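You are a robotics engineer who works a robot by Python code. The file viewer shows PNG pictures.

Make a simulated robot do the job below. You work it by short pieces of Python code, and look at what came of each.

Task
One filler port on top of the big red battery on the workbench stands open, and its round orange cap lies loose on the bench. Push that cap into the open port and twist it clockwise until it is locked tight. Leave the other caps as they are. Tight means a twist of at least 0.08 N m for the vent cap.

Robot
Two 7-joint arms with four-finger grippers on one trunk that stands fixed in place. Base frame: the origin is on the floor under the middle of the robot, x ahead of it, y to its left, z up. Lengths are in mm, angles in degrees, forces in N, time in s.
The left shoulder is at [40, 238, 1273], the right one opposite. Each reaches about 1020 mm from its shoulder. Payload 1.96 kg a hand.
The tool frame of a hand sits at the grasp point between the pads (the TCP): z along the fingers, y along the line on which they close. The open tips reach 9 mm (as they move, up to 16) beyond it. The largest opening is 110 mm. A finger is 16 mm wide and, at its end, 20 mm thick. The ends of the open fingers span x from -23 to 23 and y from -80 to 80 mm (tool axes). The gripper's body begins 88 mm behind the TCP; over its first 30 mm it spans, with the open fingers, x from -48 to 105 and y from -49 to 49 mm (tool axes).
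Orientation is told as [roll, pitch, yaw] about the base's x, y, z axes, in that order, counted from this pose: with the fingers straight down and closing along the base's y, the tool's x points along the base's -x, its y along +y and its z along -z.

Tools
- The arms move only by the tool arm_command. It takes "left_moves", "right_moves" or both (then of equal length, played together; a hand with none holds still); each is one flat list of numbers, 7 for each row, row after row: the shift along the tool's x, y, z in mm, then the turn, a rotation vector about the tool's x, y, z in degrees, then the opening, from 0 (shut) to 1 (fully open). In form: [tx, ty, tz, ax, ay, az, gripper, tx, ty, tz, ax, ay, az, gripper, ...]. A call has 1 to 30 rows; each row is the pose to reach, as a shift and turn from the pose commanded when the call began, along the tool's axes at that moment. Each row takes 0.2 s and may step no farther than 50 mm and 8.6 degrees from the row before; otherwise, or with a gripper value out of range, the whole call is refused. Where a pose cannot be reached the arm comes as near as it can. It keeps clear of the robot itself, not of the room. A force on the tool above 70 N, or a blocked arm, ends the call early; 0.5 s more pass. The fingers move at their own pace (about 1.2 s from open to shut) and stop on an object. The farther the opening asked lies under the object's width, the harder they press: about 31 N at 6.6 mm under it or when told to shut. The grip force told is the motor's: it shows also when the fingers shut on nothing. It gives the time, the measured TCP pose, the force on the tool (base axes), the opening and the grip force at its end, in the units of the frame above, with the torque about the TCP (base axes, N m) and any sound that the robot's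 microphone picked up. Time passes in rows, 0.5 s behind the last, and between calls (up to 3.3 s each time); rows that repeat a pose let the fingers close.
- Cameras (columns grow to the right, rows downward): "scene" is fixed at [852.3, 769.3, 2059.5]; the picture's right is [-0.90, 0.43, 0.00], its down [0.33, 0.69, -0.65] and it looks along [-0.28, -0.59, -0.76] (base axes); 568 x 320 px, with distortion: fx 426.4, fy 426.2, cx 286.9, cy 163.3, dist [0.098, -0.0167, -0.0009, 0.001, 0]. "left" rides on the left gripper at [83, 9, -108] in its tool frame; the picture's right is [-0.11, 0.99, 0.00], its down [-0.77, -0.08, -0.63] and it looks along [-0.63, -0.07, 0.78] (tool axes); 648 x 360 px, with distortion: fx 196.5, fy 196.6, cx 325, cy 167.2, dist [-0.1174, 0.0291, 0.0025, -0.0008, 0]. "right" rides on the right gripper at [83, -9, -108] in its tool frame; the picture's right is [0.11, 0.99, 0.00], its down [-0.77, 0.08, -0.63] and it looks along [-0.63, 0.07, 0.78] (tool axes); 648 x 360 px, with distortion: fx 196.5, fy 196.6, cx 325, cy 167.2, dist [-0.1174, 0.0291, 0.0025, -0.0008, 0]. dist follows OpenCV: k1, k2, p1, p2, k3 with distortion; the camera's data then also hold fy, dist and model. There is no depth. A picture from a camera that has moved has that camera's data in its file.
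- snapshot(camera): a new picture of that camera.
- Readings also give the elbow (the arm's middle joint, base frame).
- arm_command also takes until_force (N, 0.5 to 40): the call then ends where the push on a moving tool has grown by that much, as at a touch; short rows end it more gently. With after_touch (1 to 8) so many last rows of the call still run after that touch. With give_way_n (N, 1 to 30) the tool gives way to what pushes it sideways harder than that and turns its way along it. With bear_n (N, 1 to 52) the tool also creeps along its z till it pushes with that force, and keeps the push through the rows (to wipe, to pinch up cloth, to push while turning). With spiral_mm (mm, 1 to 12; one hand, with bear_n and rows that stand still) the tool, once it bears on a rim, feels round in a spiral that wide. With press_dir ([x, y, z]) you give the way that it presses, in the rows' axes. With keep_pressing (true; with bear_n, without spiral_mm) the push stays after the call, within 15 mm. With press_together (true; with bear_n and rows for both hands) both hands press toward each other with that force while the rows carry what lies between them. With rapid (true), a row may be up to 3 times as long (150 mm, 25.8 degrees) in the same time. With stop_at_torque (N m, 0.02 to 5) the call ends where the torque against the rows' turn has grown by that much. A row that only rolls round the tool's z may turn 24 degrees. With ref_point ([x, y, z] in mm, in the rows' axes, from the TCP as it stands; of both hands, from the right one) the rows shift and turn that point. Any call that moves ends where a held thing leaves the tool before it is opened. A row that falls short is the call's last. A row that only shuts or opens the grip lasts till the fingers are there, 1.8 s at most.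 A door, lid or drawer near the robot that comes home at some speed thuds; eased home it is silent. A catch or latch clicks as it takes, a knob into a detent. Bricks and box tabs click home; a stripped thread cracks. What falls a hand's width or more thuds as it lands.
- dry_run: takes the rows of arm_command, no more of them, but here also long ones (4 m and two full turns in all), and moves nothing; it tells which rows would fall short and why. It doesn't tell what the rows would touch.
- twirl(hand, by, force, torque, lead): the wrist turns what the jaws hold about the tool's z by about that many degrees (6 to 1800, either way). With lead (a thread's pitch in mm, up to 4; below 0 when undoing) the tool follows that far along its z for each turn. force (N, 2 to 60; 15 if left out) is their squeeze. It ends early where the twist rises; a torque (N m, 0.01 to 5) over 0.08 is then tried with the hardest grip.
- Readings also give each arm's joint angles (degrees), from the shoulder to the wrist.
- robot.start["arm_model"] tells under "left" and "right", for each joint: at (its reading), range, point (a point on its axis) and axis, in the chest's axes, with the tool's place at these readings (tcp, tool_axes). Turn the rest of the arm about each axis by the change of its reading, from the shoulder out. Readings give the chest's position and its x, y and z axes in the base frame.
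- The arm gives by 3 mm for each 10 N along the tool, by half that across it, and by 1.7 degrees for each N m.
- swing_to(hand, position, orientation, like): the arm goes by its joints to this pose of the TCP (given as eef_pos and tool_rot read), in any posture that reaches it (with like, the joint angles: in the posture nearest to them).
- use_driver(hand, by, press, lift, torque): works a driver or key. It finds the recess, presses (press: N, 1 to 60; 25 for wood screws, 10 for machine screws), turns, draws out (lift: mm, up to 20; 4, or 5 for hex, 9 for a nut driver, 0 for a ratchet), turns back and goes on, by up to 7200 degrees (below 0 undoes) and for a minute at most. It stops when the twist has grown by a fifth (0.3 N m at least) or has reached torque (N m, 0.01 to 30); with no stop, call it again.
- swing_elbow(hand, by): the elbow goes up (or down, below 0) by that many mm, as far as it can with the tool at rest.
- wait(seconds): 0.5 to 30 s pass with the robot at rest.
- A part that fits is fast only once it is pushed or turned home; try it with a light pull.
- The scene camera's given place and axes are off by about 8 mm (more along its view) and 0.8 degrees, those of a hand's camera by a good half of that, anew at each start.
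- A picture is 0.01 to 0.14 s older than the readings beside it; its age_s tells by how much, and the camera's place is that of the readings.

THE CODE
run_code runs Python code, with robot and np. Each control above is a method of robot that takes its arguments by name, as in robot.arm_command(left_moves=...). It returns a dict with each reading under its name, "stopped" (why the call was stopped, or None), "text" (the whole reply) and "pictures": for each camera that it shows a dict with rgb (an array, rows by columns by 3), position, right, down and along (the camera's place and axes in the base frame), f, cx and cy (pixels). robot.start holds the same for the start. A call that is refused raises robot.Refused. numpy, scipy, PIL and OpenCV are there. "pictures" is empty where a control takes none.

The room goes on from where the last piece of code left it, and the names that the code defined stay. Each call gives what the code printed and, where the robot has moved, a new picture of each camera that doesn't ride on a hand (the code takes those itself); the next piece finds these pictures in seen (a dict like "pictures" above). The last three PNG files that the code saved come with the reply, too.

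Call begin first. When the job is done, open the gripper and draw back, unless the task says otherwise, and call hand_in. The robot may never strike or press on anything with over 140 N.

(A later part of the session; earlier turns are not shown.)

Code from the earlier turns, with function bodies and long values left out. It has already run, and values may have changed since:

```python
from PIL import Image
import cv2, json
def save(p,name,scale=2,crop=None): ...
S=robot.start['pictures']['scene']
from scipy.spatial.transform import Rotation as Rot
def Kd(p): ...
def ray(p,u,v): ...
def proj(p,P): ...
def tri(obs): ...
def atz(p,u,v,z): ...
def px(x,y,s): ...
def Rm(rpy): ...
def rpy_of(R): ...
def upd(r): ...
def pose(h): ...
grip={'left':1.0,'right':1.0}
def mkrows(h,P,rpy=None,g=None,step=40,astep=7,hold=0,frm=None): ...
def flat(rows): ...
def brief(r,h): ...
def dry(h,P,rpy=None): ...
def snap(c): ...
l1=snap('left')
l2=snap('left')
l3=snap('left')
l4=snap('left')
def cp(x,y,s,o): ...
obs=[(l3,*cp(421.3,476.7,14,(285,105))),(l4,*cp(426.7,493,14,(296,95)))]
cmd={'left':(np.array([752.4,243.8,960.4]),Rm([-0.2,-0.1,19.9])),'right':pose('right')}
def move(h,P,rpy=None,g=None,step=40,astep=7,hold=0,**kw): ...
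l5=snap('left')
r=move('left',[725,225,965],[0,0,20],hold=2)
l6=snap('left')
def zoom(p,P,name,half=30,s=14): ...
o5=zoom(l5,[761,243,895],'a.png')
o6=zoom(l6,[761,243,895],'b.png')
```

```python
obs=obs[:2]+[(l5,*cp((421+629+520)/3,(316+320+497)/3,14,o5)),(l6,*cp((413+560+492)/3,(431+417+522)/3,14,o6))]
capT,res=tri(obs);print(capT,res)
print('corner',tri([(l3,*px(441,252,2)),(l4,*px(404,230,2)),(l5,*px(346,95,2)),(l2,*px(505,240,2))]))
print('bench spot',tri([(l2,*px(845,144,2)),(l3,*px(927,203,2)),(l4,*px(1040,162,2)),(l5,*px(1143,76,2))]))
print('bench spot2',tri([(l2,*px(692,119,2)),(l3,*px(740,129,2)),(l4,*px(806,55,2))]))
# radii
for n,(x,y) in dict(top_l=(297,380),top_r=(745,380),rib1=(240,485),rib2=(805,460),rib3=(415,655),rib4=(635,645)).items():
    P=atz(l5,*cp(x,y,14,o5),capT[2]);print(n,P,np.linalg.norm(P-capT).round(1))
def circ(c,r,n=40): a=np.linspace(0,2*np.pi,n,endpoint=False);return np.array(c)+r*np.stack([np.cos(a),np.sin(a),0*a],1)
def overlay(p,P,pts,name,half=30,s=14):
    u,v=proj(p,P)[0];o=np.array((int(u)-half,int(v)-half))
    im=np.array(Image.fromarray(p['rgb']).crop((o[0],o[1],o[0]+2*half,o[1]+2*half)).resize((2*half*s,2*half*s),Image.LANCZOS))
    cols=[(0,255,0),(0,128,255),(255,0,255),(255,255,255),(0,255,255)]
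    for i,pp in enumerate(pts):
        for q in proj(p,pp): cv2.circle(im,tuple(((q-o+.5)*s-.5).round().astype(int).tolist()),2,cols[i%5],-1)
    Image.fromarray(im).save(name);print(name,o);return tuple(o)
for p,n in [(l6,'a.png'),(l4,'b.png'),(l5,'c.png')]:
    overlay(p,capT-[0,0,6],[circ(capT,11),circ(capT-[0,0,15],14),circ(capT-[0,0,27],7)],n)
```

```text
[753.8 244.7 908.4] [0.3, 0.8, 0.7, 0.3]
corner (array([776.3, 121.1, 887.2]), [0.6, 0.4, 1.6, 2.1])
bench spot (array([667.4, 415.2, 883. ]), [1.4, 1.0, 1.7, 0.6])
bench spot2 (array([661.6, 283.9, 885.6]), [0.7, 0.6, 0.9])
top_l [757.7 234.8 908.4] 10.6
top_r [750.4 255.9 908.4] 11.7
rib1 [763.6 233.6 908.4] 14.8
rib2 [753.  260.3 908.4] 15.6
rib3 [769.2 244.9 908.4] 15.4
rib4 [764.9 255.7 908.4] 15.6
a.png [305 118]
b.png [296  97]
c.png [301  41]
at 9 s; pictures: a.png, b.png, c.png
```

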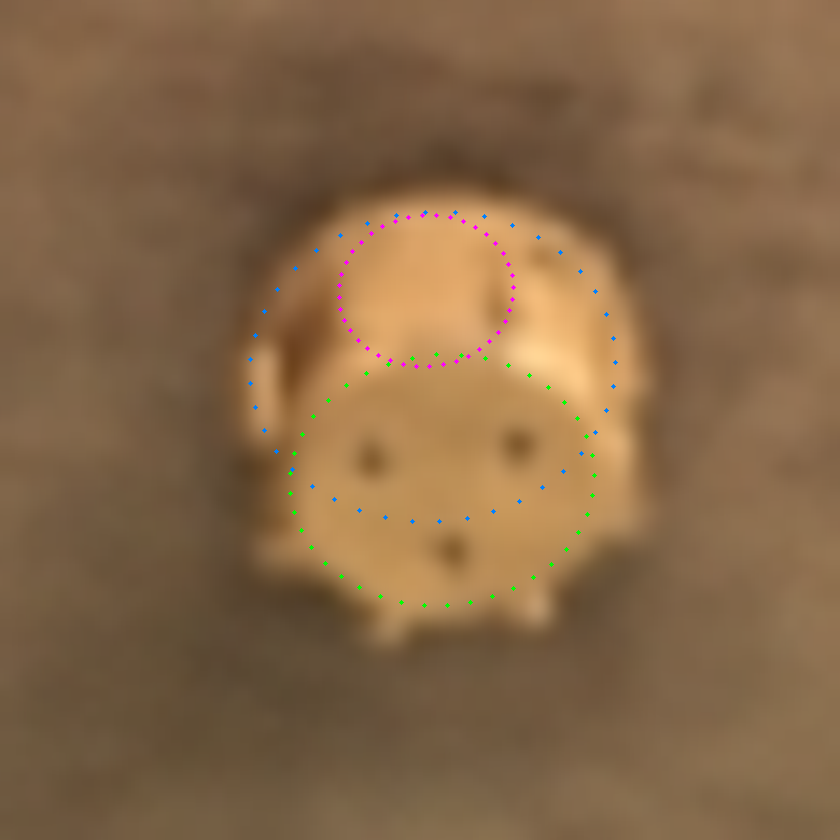

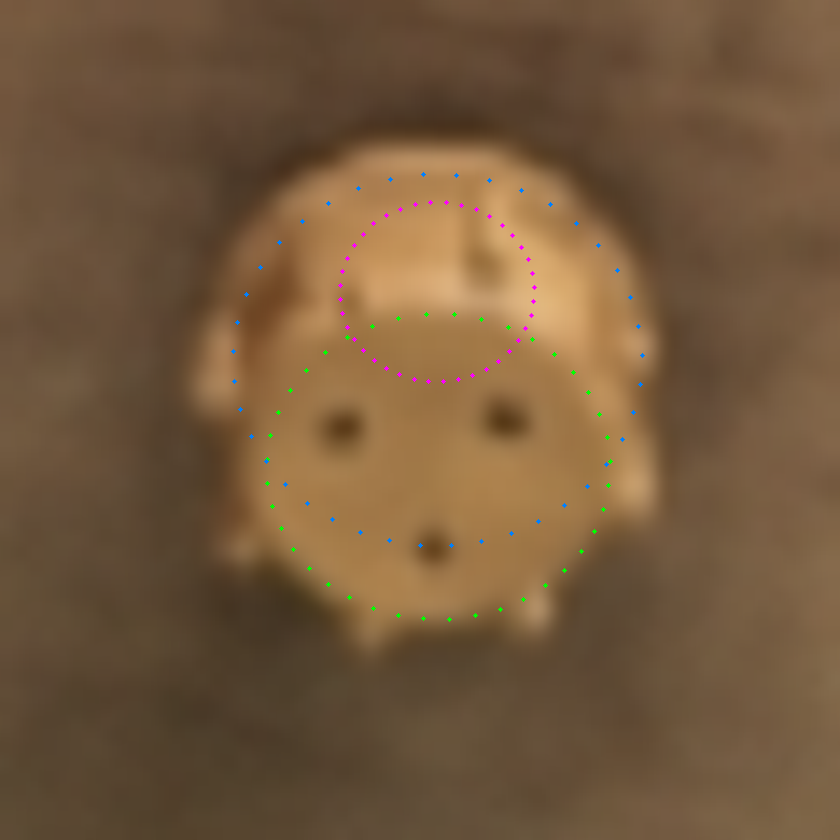

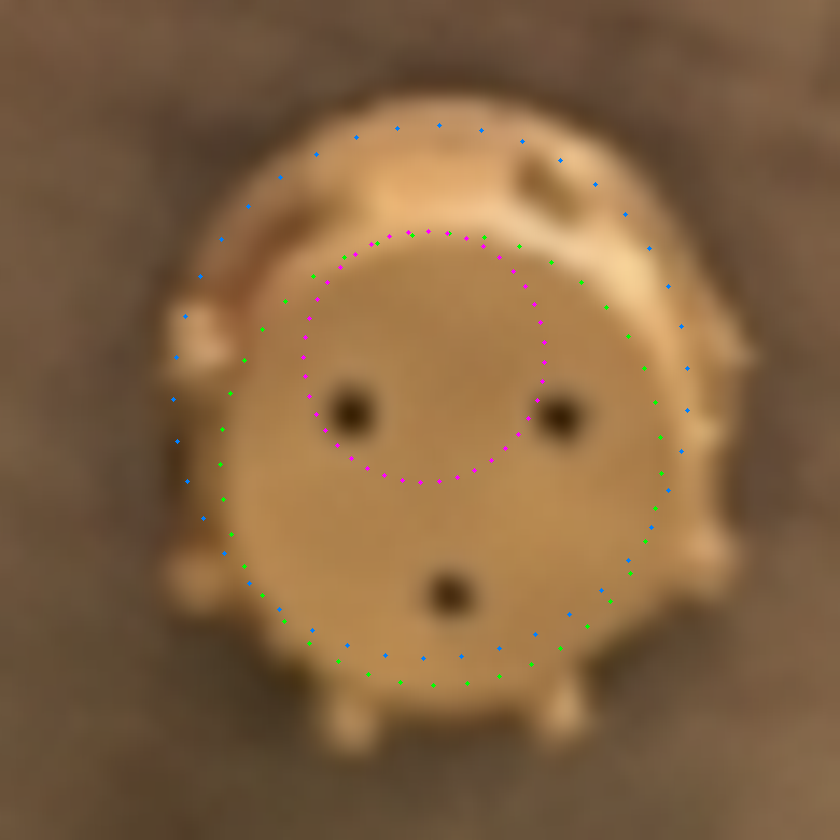

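```python
r=move('left',[690,245,1240],[0,0,20])
cmd['left']=(cmd['left'][0]+[2,0,0],cmd['left'][1])
r=move('left',[620,20,1240],[0,0,20],hold=2)
p1=snap('left');save(p1,'a.png')
r=move('left',[640,10,1200],[0,0,0],hold=2)
p2=snap('left');save(p2,'b.png')
q1=snap('right');save(q1,'c.png')
```

```text
t 10.7 stop None | eef_pos=[695.7, 245.4, 1241.3] tool_rot=[0.3, 0.1, 20.1] wrist_force=[0.0, -0.3, -0.1] ft_torque=[0.04, 0.02, 0.0] opening=66.2 grip_force=2.4 joint angles=[109.0, 30.8, -94.8, 70.1, -120.2, 125.0, -163.8] elbow=[416.2, 435.5, 1401.0]
    ["left joints allow a turn about the tool's z of: [10.0, -360.0]"]
t 12.5 stop None | eef_pos=[623.0, 18.8, 1241.4] tool_rot=[0.4, 0.0, 20.2] wrist_force=[0.5, -0.2, -0.3] ft_torque=[0.04, -0.01, -0.01] opening=66.2 grip_force=2.5 joint angles=[106.4, 14.0, -86.2, 78.4, -120.0, 125.7, -137.8] elbow=[458.5, 313.0, 1398.1]
    ["left joints allow a turn about the tool's z of: [40.0, -330.0]"]
t 13.6 stop None | eef_pos=[642.8, 8.8, 1201.2] tool_rot=[0.4, 0.5, 0.2] wrist_force=[0.7, 0.9, -0.1] ft_torque=[-0.03, -0.03, 0.03] opening=66.2 grip_force=2.3 joint angles=[104.4, 12.1, -89.9, 75.2, -117.7, 119.9, -156.8] elbow=[467.2, 300.2, 1381.5]
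    ["left joints allow a turn about the tool's z of: [20.0, -350.0]"]
at 14 s; pictures: scene, a.png, b.png, c.png
```

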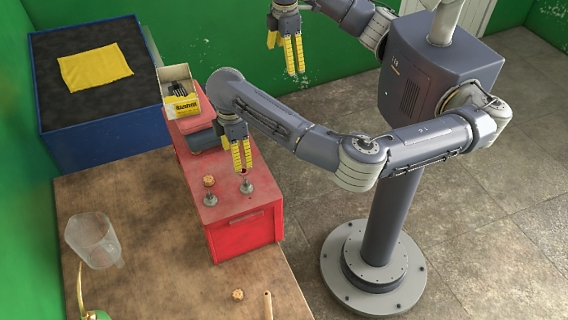

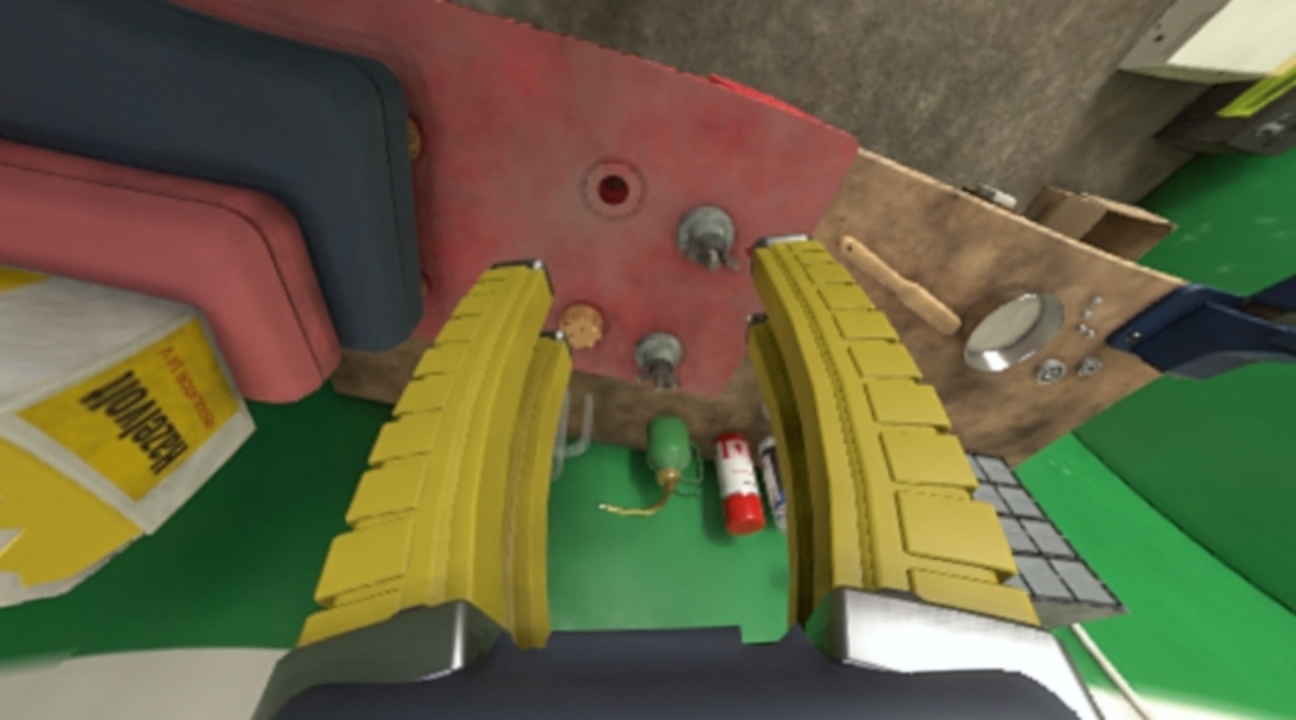

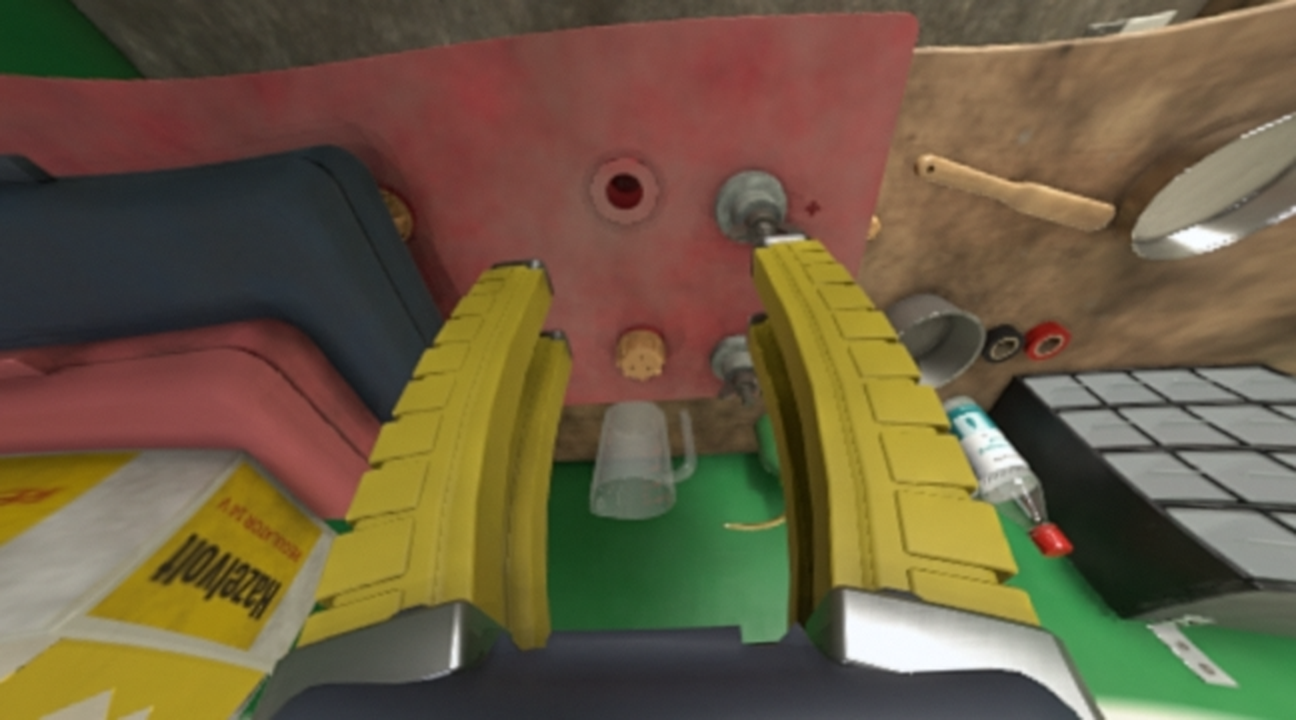

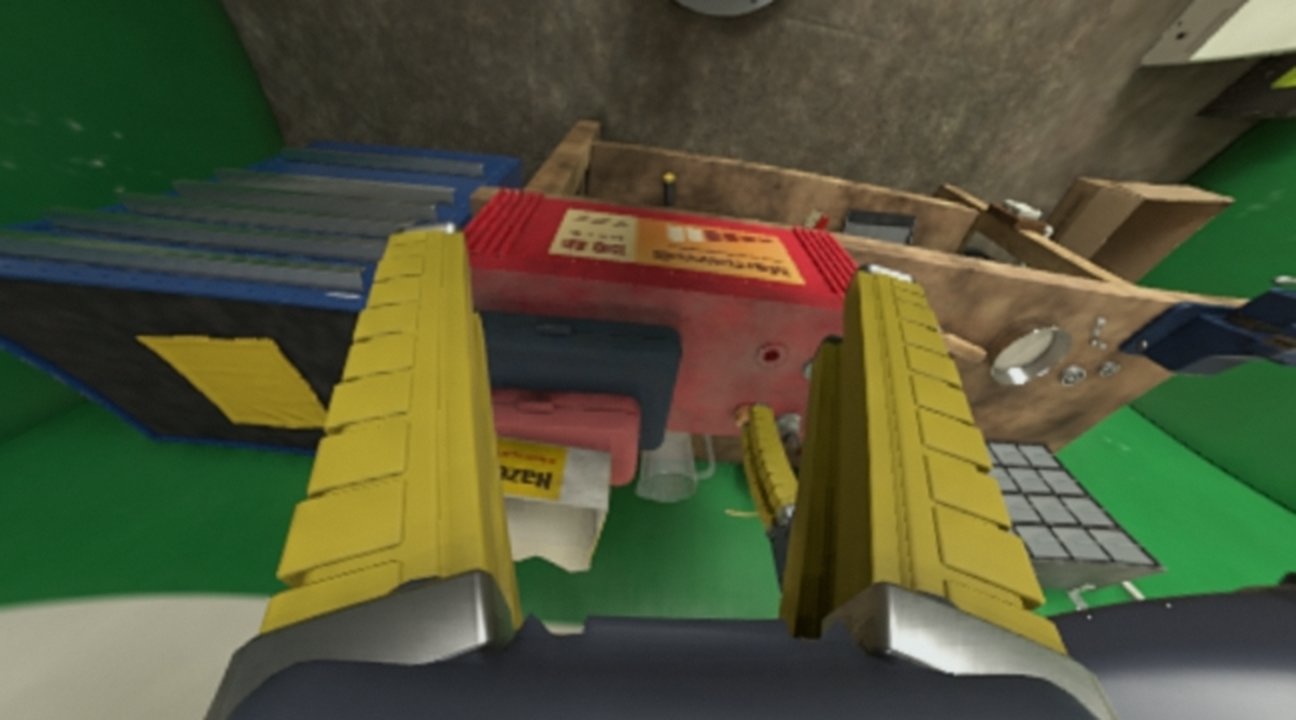

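```python
print('port',tri([(l1,*px(301,172,2)),(p1,*px(613,189,2)),(p2,*px(624,190,2))]))
print('dark case near corner',tri([(p1,*px(385,70,2)),(p2,*px(325,160,2)),(q1,*px(676,335,2))]))
print('pink near corner',tri([(p1,*px(235,212,2)),(p2,*px(245,348,2)),(q1,*px(636,408,2))]))
print('box corner bottom near',tri([(p1,*px(202,312,2)),(p2,*px(244,453,2)),(q1,*px(611,455,2))]))
print('box corner bottom far',tri([(p1,*px(255,427,2)),(p2,*px(335,533,2))]))
print('box top near',tri([(S,*px(592,300,3)),(q1,*px(604,510,2))]))
r=move('left',[625,15,1200],[0,0,50],hold=2)
p3=snap('left');save(p3,'a.png')
r=move('left',[660,10,1185],[0,0,20],hold=2)
p4=snap('left');save(p4,'b.png')
```

```text
port (array([ 623. ,   -2.8, 1113.2]), [0.3, 1.3, 1.4])
dark case near corner (array([ 579.7, -120.4, 1141.1]), [1.0, 4.4, 4.1])
pink near corner (array([ 633.1, -155.3, 1197.8]), [4.5, 3.5, 7.3])
box corner bottom near (array([ 677.5, -174.2, 1218.2]), [1.5, 1.3, 2.8])
box corner bottom far (array([ 756.6, -180.5, 1221.7]), [3.3, 3.3])
box top near (array([ 690.1, -172.4, 1262. ]), [6.1, 6.1])
t 15.7 stop None | eef_pos=[627.1, 13.5, 1201.2] tool_rot=[0.2, 0.0, 50.3] wrist_force=[-0.8, -0.4, 0.6] ft_torque=[0.0, -0.01, 0.01] opening=66.2 grip_force=2.6 joint angles=[100.5, 13.8, -82.6, 79.9, -126.5, 126.9, -107.1] elbow=[466.7, 313.2, 1358.4]
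    ["left joints allow a turn about the tool's z of: [70.0, -300.0]"]
t 17.6 stop None | eef_pos=[662.4, 8.8, 1187.2] tool_rot=[0.0, 0.0, 20.2] wrist_force=[-0.4, 0.7, 0.4] ft_torque=[0.0, 0.02, -0.02] opening=66.2 grip_force=2.8 joint angles=[102.1, 11.2, -88.7, 71.7, -120.8, 120.0, -139.5] elbow=[471.5, 292.4, 1366.6]
    ["left joints allow a turn about the tool's z of: [30.0, -330.0]"]
at 18 s; pictures: scene, a.png, b.png
```

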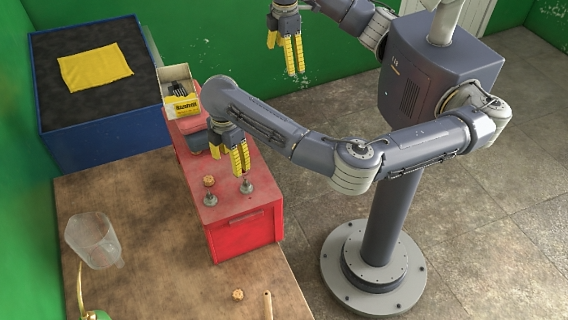

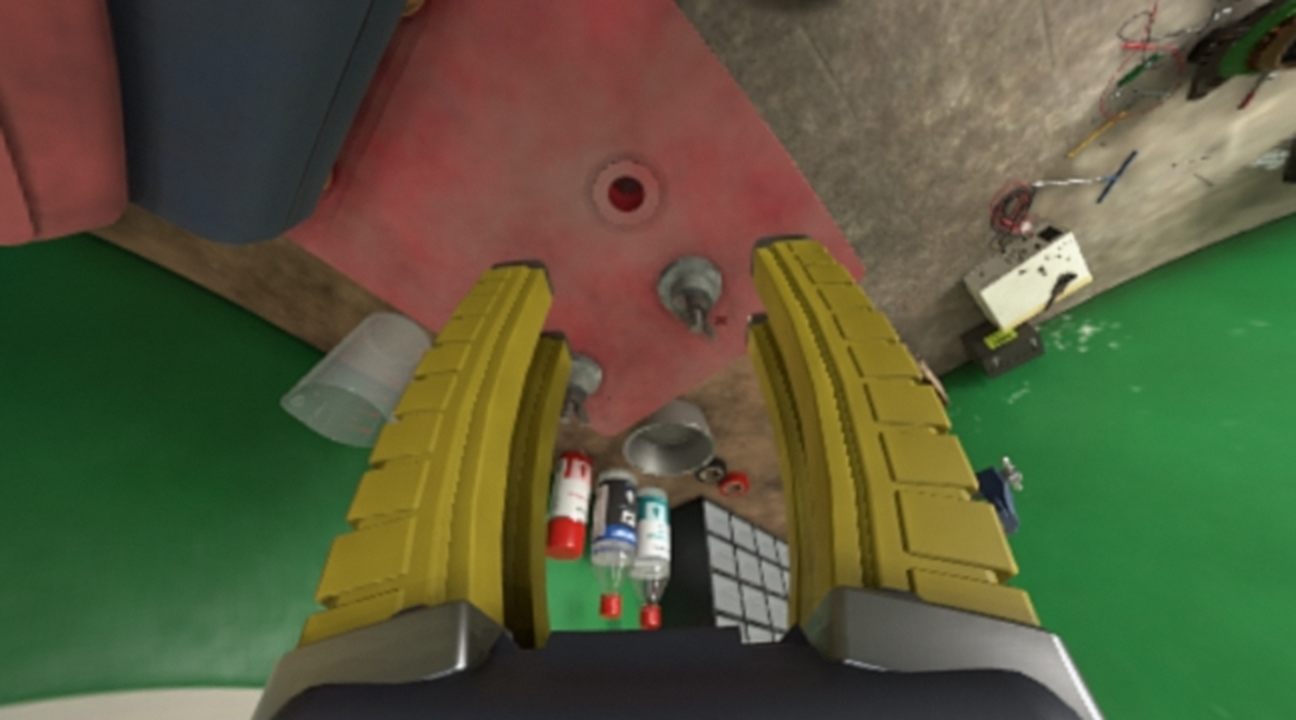

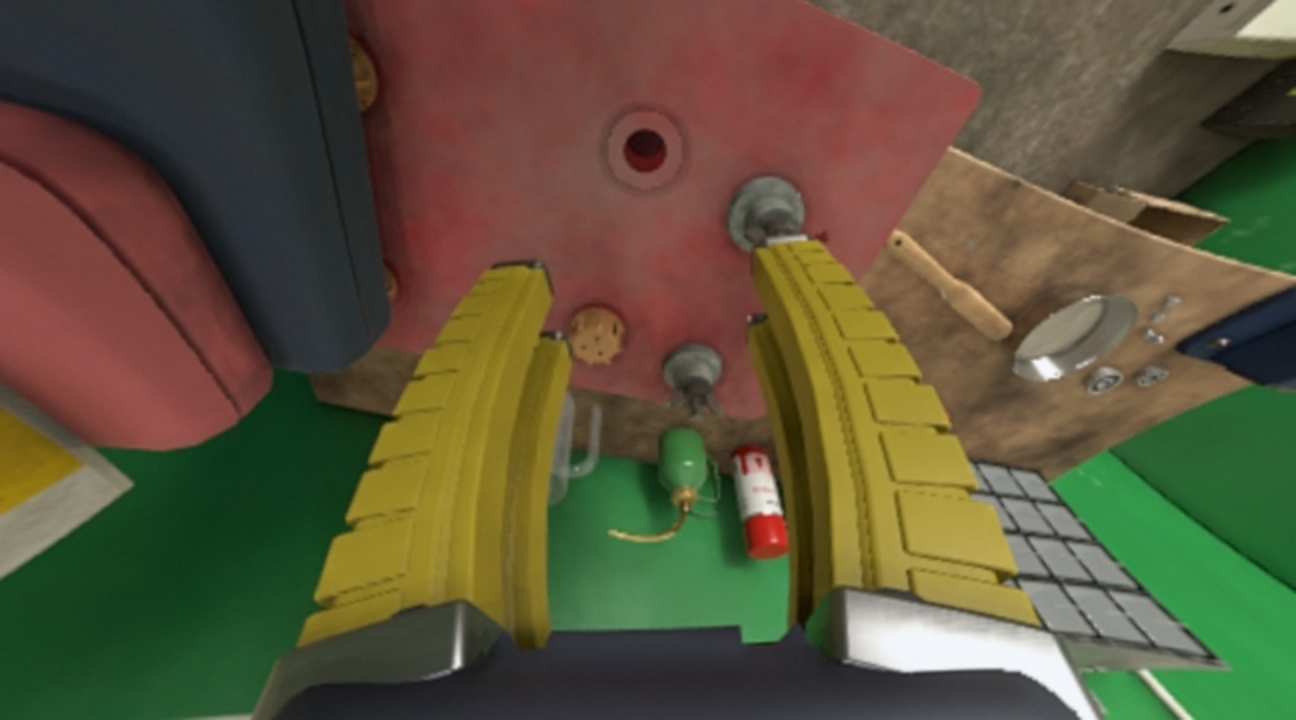

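```python
r=move('left',[625,35,1215],[0,0,100],hold=2)
p5=snap('left');save(p5,'l.png')
r=move('left',[610,30,1215],[0,0,160],hold=2)
p6=snap('left');save(p6,'l2.png')
```

```text
t 20.4 stop None | eef_pos=[628.6, 33.8, 1215.2] tool_rot=[0.3, 0.1, 100.1] wrist_force=[0.1, 0.2, 0.1] ft_torque=[-0.02, -0.01, 0.03] opening=66.2 grip_force=2.4 joint angles=[98.6, 15.2, -77.1, 80.3, -134.2, 134.9, -63.2] elbow=[471.3, 320.4, 1342.9]
    ["left joints allow a turn about the tool's z of: [120.0, -250.0]"]
t 22.7 stop None | eef_pos=[612.9, 29.1, 1216.9] tool_rot=[0.1, -0.4, 160.1] wrist_force=[0.0, -0.8, -0.7] ft_torque=[0.01, -0.02, 0.03] opening=66.2 grip_force=2.3 joint angles=[98.7, 15.4, -77.0, 83.0, -133.2, 135.0, -0.7] elbow=[469.5, 323.9, 1346.9]
    ["left joints allow a turn about the tool's z of: [180.0, -190.0]"]
at 23 s; pictures: scene, l.png, l2.png
```

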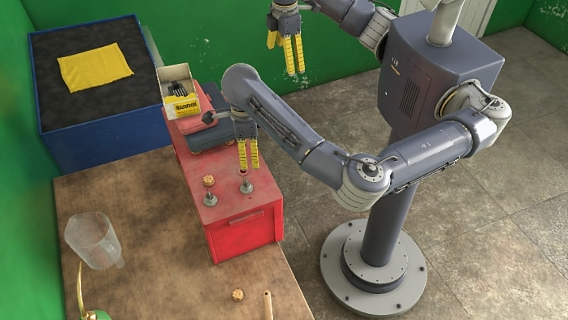

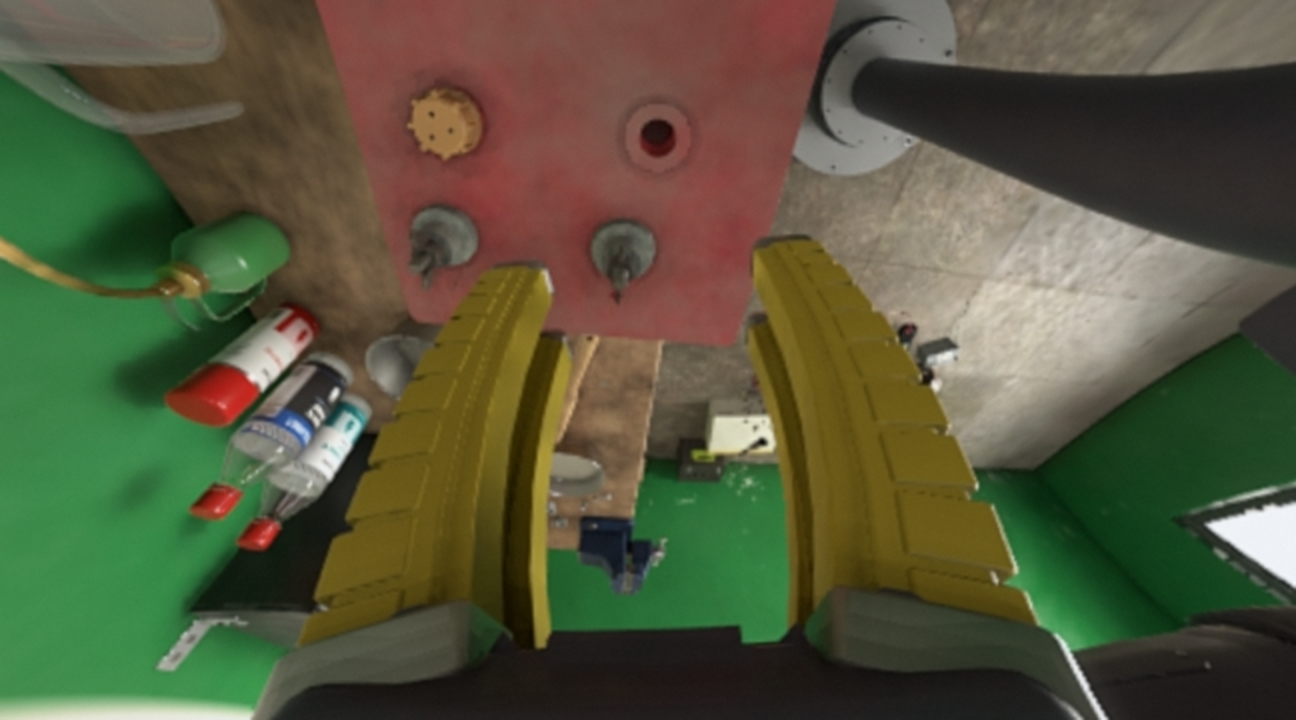

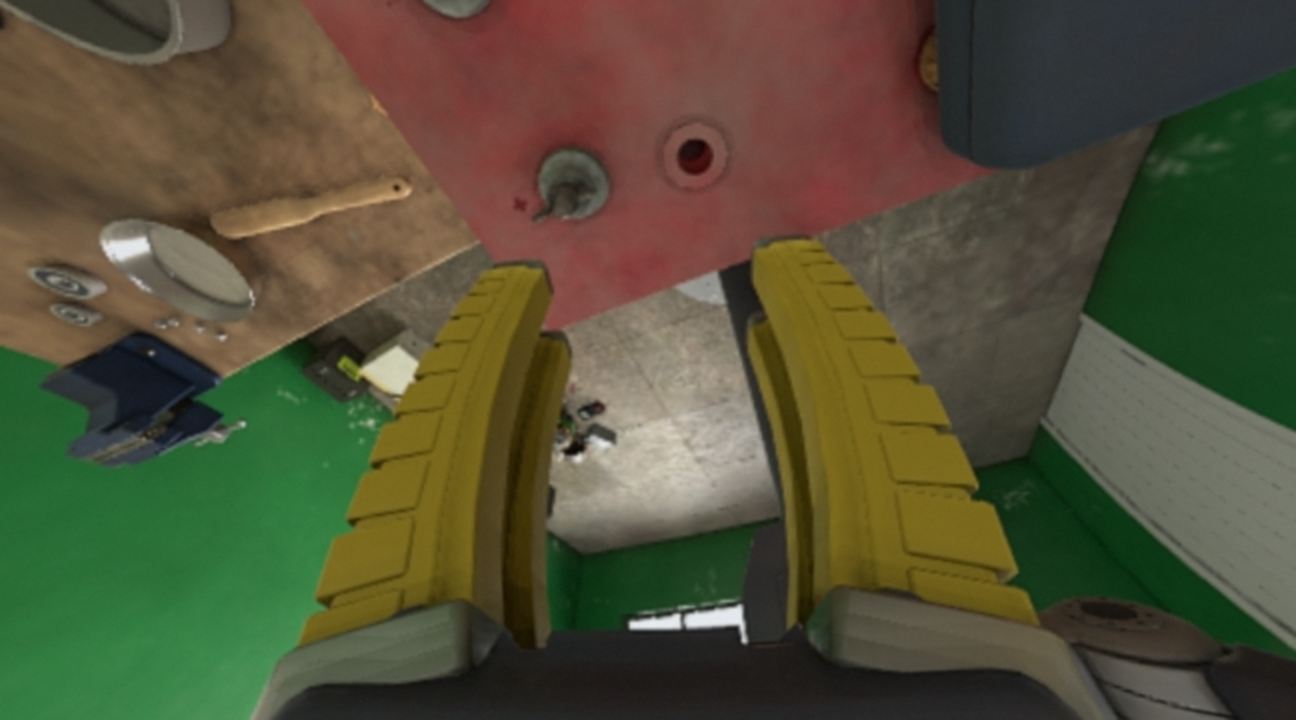

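```python
from scipy import ndimage as ndi
views=dict(l1=l1,p1=p1,p2=p2,p3=p3,p4=p4,p5=p5,p6=p6)
guess=dict(l1=(301,172),p1=(613,189),p2=(624,190),p3=(626,194),p4=(645,150),p5=(657,137),p6=(695,156))
tiles=[];portpx={}
for k,p in views.items():
    u,v=px(*guess[k],2);o=(int(u)-25,int(v)-25);s=8
    im=np.array(Image.fromarray(p['rgb']).crop((o[0],o[1],o[0]+50,o[1]+50)).resize((50*s,50*s),Image.BICUBIC))
    g=im[...,1].astype(float)
    ring=np.median(g[(np.hypot(*(np.mgrid[:400,:400]-204))>90)&(np.hypot(*(np.mgrid[:400,:400]-204))<120)])
    m=g<(ring+np.percentile(g[170:240,170:240],50))/2
    lab,n=ndi.label(m);m=lab==lab[204,204]
    cs,_=cv2.findContours(m.astype(np.uint8),cv2.RETR_EXTERNAL,cv2.CHAIN_APPROX_NONE)
    e=cv2.fitEllipse(max(cs,key=len));portpx[k]=cp(*e[0],s,o)
    P=np.array([atz(p,*cp(x,y,s,o),1113) for x,y in max(cs,key=len)[:,0][::10]])
    print(k,np.round(portpx[k],2),P.mean(0).round(1),np.linalg.norm(P-P.mean(0),axis=1).mean().round(2))
    im=np.clip(im*1.4,0,255).astype(np.uint8);cv2.ellipse(im,e,(0,255,0),1);tiles.append(im)
tiles.append(tiles[0]*0)
Image.fromarray(np.vstack([np.hstack(tiles[:4]),np.hstack(tiles[4:])])).save('a.png')
print(tri([(views[k],*portpx[k]) for k in views]))
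```

```text
l1 [150.1   86.06] [ 623.2   -3.4 1113. ] 8.59
p1 [306.26  94.57] [ 623.7   -4.1 1113. ] 8.84
p2 [311.76  95.31] [ 623.6   -1.5 1113. ] 9.09
p3 [312.83  96.58] [ 624.1   -6.2 1113. ] 9.19
p4 [322.08  74.89] [ 622.3   -3.5 1113. ] 9.17
p5 [328.6  68.6] [ 626.7   -6.8 1113. ] 9.03
p6 [347.05  78.04] [ 630.2   -5.3 1113. ] 9.07
(array([ 625.7,   -4.6, 1107.4]), [3.3, 0.5, 2.6, 0.4, 2.5, 1.3, 2.9])
at 23 s; pictures: a.png
```

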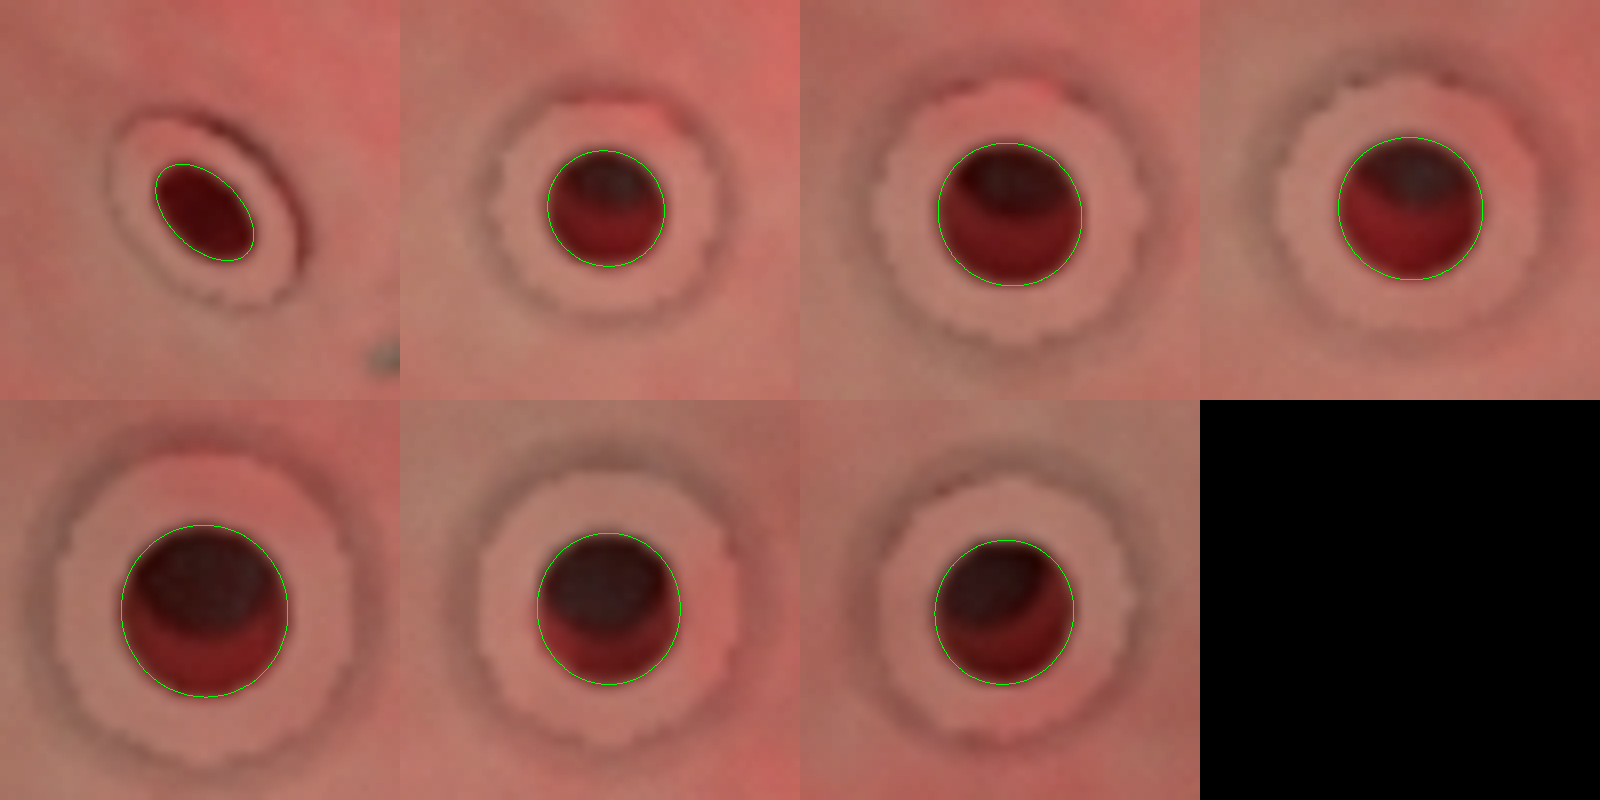

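```python
from scipy.optimize import least_squares
feat={
'port':[(views[k],*portpx[k]) for k in views],
'cap':obs,
'plus':[(l1,*px(437,199,2)),(l2,*px(129,150,2)),(p2,*px(813,208,2)),(p3,*px(721,321,2)),(p6,*px(520,205,2))],
'brush':[(l1,*px(678,185,2)),(l2,*px(697,157,2)),(l3,*px(745,191,2)),(l4,*px(825,133,2)),(p1,*px(848,246,2)),(p2,*px(929,168,2)),(p4,*px(898,242,2)),(p6,*px(398,187,2))],
'spot':[(l2,*px(845,144,2)),(l3,*px(927,203,2)),(l4,*px(1040,162,2)),(l5,*px(1143,76,2))],
'spot2':[(l2,*px(692,119,2)),(l3,*px(740,129,2)),(l4,*px(806,55,2))],
}
def corr(p,c):
    B=np.stack([p['right'],p['down'],p['along']],1)
    B2=B@Rot.from_rotvec(c[3:6],degrees=True).as_matrix()
    q=dict(p);q['position']=p['position']+B@c[:3];q['right'],q['down'],q['along']=B2.T
    return q
names=list(feat)
def resid(x):
    out=[]
    for i,n in enumerate(names):
        P=x[6+3*i:9+3*i];w=0.5 if n.startswith('spot') else 1
        for p,u,v in feat[n]: out+=list(w*(proj(corr(p,x[:6]),P)[0]-[u,v])/0.7)
    return np.array(out+list(x[:3]/3)+list(x[3:6]/0.35))
x0=np.concatenate([np.zeros(6)]+[tri(feat[n])[0] for n in names])
sol=least_squares(resid,x0);cL=sol.x[:6]
sd=np.sqrt(np.diag(np.linalg.inv(sol.jac.T@sol.jac)))
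print(cL.round(2),sd[:6].round(2),np.sqrt((sol.fun[:-6]**2).mean())*0.7)
for i,n in enumerate(names): print(n,sol.x[6+3*i:9+3*i].round(1),sd[6+3*i:9+3*i].round(1),tri([(corr(p,cL),u,v) for p,u,v in feat[n]])[1])
port=sol.x[6:9].copy();capT=sol.x[9:12].copy()
tiles=[]
for k in ['l1','p1','p3','p5','p6','p2']:
    p=corr(views[k],cL);u,v=proj(p,[645,53,1130])[0];o=(int(u)-30,int(v)-30);print(k,o)
    tiles.append(np.clip(np.array(Image.fromarray(p['rgb']).crop((o[0],o[1],o[0]+60,o[1]+60)).resize((480,480),Image.LANCZOS))*1.5,0,255).astype(np.uint8))
Image.fromarray(np.vstack([np.hstack(tiles[:3]),np.hstack(tiles[3:])])).save('a.png')
```

```text
[-1.39  3.41  2.65  0.05  0.24 -0.04] [0.53 1.95 2.34 0.13 0.1  0.11] 0.43366235023142646
port [ 627.2   -3.  1113.3] [0.3 0.3 3.2] [0.7, 0.6, 0.6, 0.7, 0.9, 0.4, 0.4]
cap [758.3 245.4 907.7] [0.9 0.5 3.4] [0.2, 1.0, 0.8, 0.3]
plus [ 645.7   94.6 1112.5] [0.4 0.4 3. ] [1.1, 0.7, 0.4, 0.6, 0.6]
brush [687.3 287.8 922.4] [0.6 0.9 3.5] [0.6, 0.9, 0.7, 0.2, 2.3, 0.9, 1.3, 1.3]
spot [670.7 414.5 884.3] [0.9 2.1 3.6] [1.2, 1.0, 1.7, 0.5]
spot2 [665.4 284.1 885. ] [0.8 2.  6.9] [0.5, 0.7, 0.9]
l1 (153, 72)
p1 (317, 93)
p3 (309, 118)
p5 (278, 94)
p6 (259, 61)
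p2 (340, 82)
at 23 s; pictures: a.png
```

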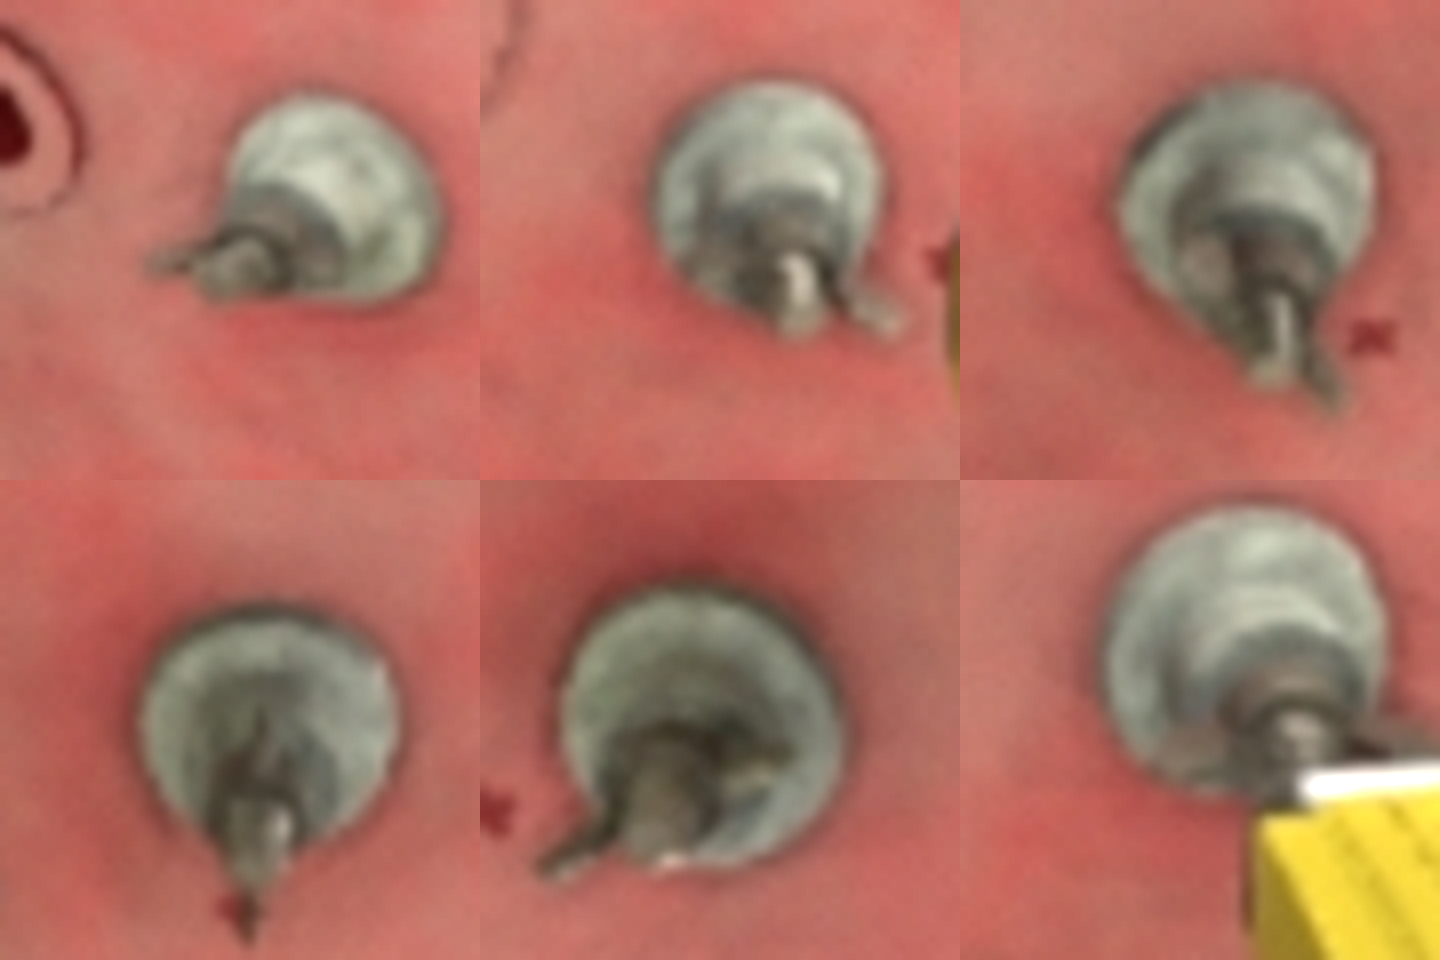

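```python
V={k:corr(p,cL) for k,p in views.items()}
O=dict(l1=(153,72),p1=(317,93),p3=(309,118),p5=(278,94),p6=(259,61),p2=(340,82))
T=dict(l1=(0,0),p1=(480,0),p3=(960,0),p5=(0,480),p6=(480,480),p2=(960,480))
def ob(k,x,y): return (V[k],*cp(x-T[k][0],y-T[k][1],8,O[k]))
for n,o in dict(stud=[ob('l1',220,275),ob('p1',800,318),ob('p3',1272,370),ob('p5',255,865),ob('p6',655,835)],
  wingnear=[ob('l1',150,265),ob('p1',700,270),ob('p5',262,715),ob('p6',788,762)],
  wingfar=[ob('p1',895,328),ob('p3',1335,400),ob('p5',248,938),ob('p6',543,872)],
  base=[ob('p1',768,197),ob('p5',270,730),ob('p6',702,727),ob('p2',1246,655)]).items():
    P,res=tri(o);print(n,P,res,np.linalg.norm((P-port)[:2]).round(1),np.degrees(np.arctan2(*(P-port)[1::-1])).round())
print('other cap top',tri([(V['p5'],*px(440,126,2)),(V['p4'],*px(595,345,2)),(V['p2'],*px(641,362,2))]))
```

```text
stud [ 642.6   61.  1151.1] [1.0, 0.9, 0.9, 0.5, 0.8] 65.9 77.0
wingnear [ 642.1   44.7 1144.8] [0.9, 1.3, 1.3, 1.3] 50.0 73.0
wingfar [ 643.3   75.9 1146.2] [0.5, 1.2, 0.4, 1.0] 80.6 78.0
base [ 642.3   61.  1113.2] [0.8, 0.3, 0.2, 0.7] 65.8 77.0
other cap top (array([ 729.5,   -6.1, 1128.2]), [0.3, 0.3, 0.5])
at 23 s; pictures: none, as the robot has not moved
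```

```python
r=move('left',[630,60,1240],[0,0,22.5])
r=move('left',[690,245,1230],[0,0,22.5])
r=move('left',[755,246,960],[0,0,22.5],g=0.45,hold=2)
def fix(h,P,rpy,n=1):
    # closed-loop correction from the measured pose
    for i in range(n):
        cmd[h]=pose(h)
        r=move(h,P,rpy,hold=2)
    return r
r=fix('left',[capT[0],capT[1],935],[0,0,22.5])
l7=corr(snap('left'),cL);save(l7,'l.png')
overlay(l7,capT,[circ(capT,11),circ(capT-[0,0,16],15)],'a.png',half=40,s=10)
```

```text
t 27.1 stop None | eef_pos=[631.1, 59.1, 1241.2] tool_rot=[0.1, -0.1, 22.5] wrist_force=[-0.2, 0.0, -0.2] ft_torque=[-0.01, 0.02, -0.02] opening=66.2 grip_force=2.7 joint angles=[111.1, 18.0, -94.7, 79.6, -110.3, 117.6, -135.4] elbow=[445.5, 344.1, 1423.9]
    ["left joints allow a turn about the tool's z of: [40.0, -330.0]"]
t 28.6 stop None | eef_pos=[692.8, 240.7, 1230.6] tool_rot=[-0.1, 0.0, 22.6] wrist_force=[0.6, -0.4, -0.5] ft_torque=[-0.04, 0.02, 0.01] opening=66.2 grip_force=1.9 joint angles=[112.2, 30.6, -102.4, 71.4, -111.0, 117.1, -157.1] elbow=[410.0, 437.2, 1414.3]
    ["left joints allow a turn about the tool's z of: [10.0, -350.0]"]
t 30.7 stop None | eef_pos=[757.3, 244.7, 963.1] tool_rot=[0.1, 0.2, 22.7] wrist_force=[0.4, -0.5, -0.4] ft_torque=[0.05, 0.0, 0.03] opening=50.5 grip_force=3.4 joint angles=[87.3, 25.2, -99.3, 57.4, -115.3, 96.0, -154.4] elbow=[453.1, 397.1, 1246.6]
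    ["left joints allow a turn about the tool's z of: [20.0, -340.0]"]
t 31.6 stop None | eef_pos=[756.7, 247.1, 934.7] tool_rot=[0.1, 0.2, 22.7] wrist_force=[0.0, -0.2, -0.1] ft_torque=[-0.02, 0.03, -0.03] opening=50.5 grip_force=3.5 joint angles=[85.0, 24.7, -99.2, 55.9, -115.4, 93.6, -154.1] elbow=[453.5, 394.5, 1232.4]
    ["left joints allow a turn about the tool's z of: [20.0, -340.0]"]
a.png [285  98]
at 32 s; pictures: scene, l.png, a.png
```

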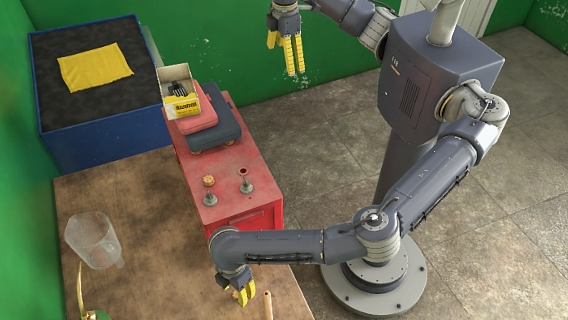

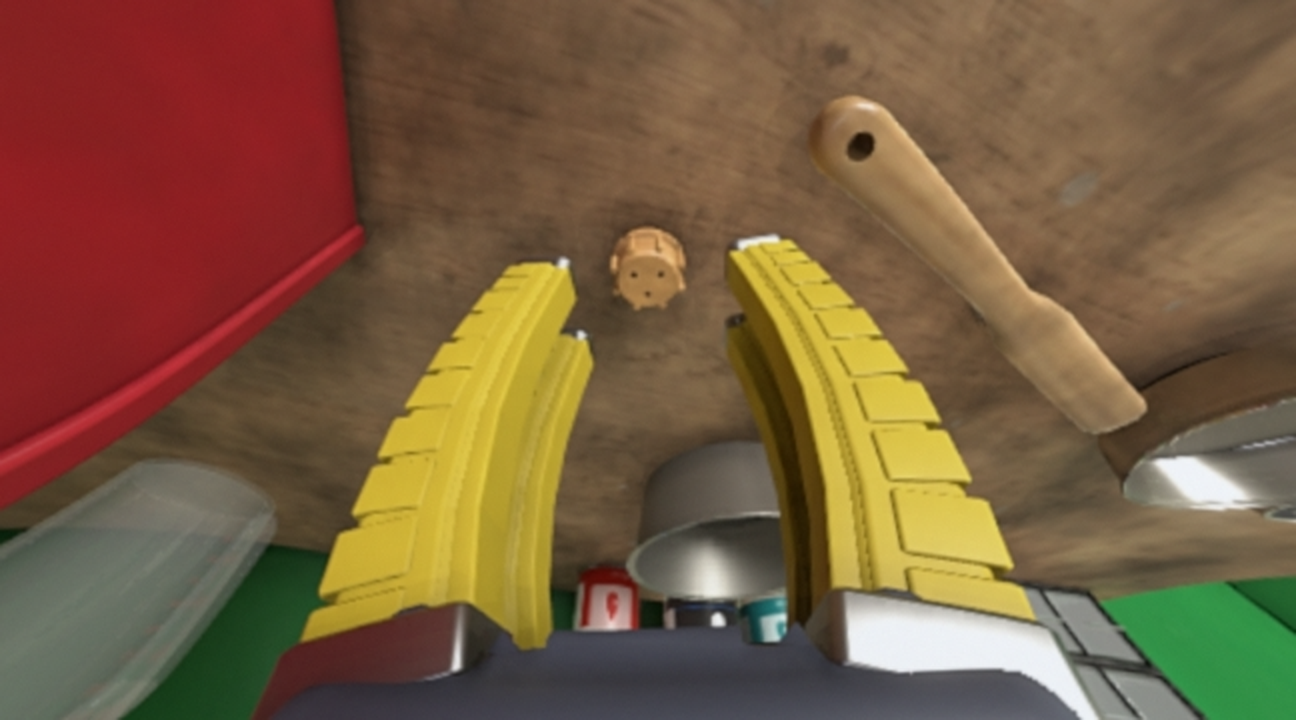

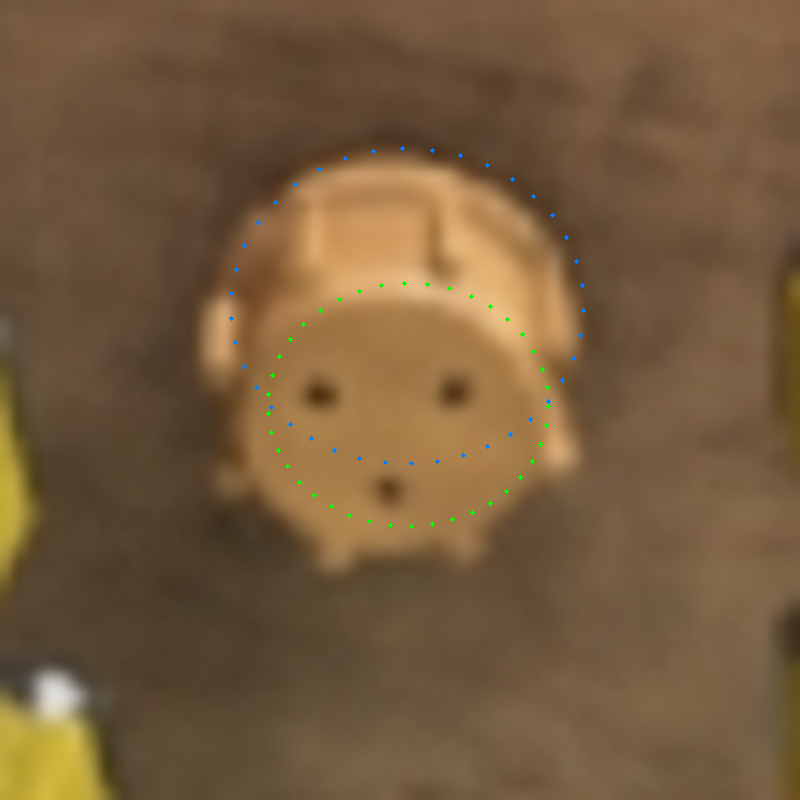

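```python
print(atz(l7,*cp((320+455+389)/3,(393+392+488)/3,10,(285,98)),capT[2]))
cmd['left']=pose('left')
r=move('left',[759.5,245,912],[0,0,22.5],hold=2)
l8=corr(snap('left'),cL);save(l8,'l.png')
r=move('left',[759.5,245,888],[0,0,22.5],step=1.5,until_force=3)
l9=corr(snap('left'),cL);save(l9,'l2.png',4,(220,70,440,230))
```

```text
[760.1 244.3 907.7]
t 32.3 stop None | eef_pos=[760.4, 245.4, 910.7] tool_rot=[-0.3, -0.1, 22.0] wrist_force=[-0.4, 0.0, 0.4] ft_torque=[-0.01, -0.02, 0.01] opening=50.5 grip_force=3.3 joint angles=[83.0, 23.8, -98.9, 54.1, -115.3, 91.2, -154.4] elbow=[456.9, 387.2, 1216.1]
    ["left joints allow a turn about the tool's z of: [20.0, -340.0]"]
t 35.3 stop stopped in row 13 (left hand): the force on the tool changed by as much as was asked; the commanded pose now lies on the row's line, as far along as the tool got | eef_pos=[761.4, 244.8, 896.4] tool_rot=[-0.2, -0.2, 22.0] wrist_force=[-0.1, -0.8, 0.8] ft_torque=[0.05, 0.03, 0.02] opening=50.5 grip_force=2.7 joint angles=[81.8, 23.2, -98.9, 52.7, -115.2, 89.9, -154.5] elbow=[458.1, 383.0, 1203.4]
    ["left joints allow a turn about the tool's z of: [20.0, -340.0]", "stopped in row 13 (left hand): the force on the tool changed by as much as was asked; the commanded pose now lies on the row's line, as far along as the tool got"]
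at 35 s; pictures: scene, l.png, l2.png
```

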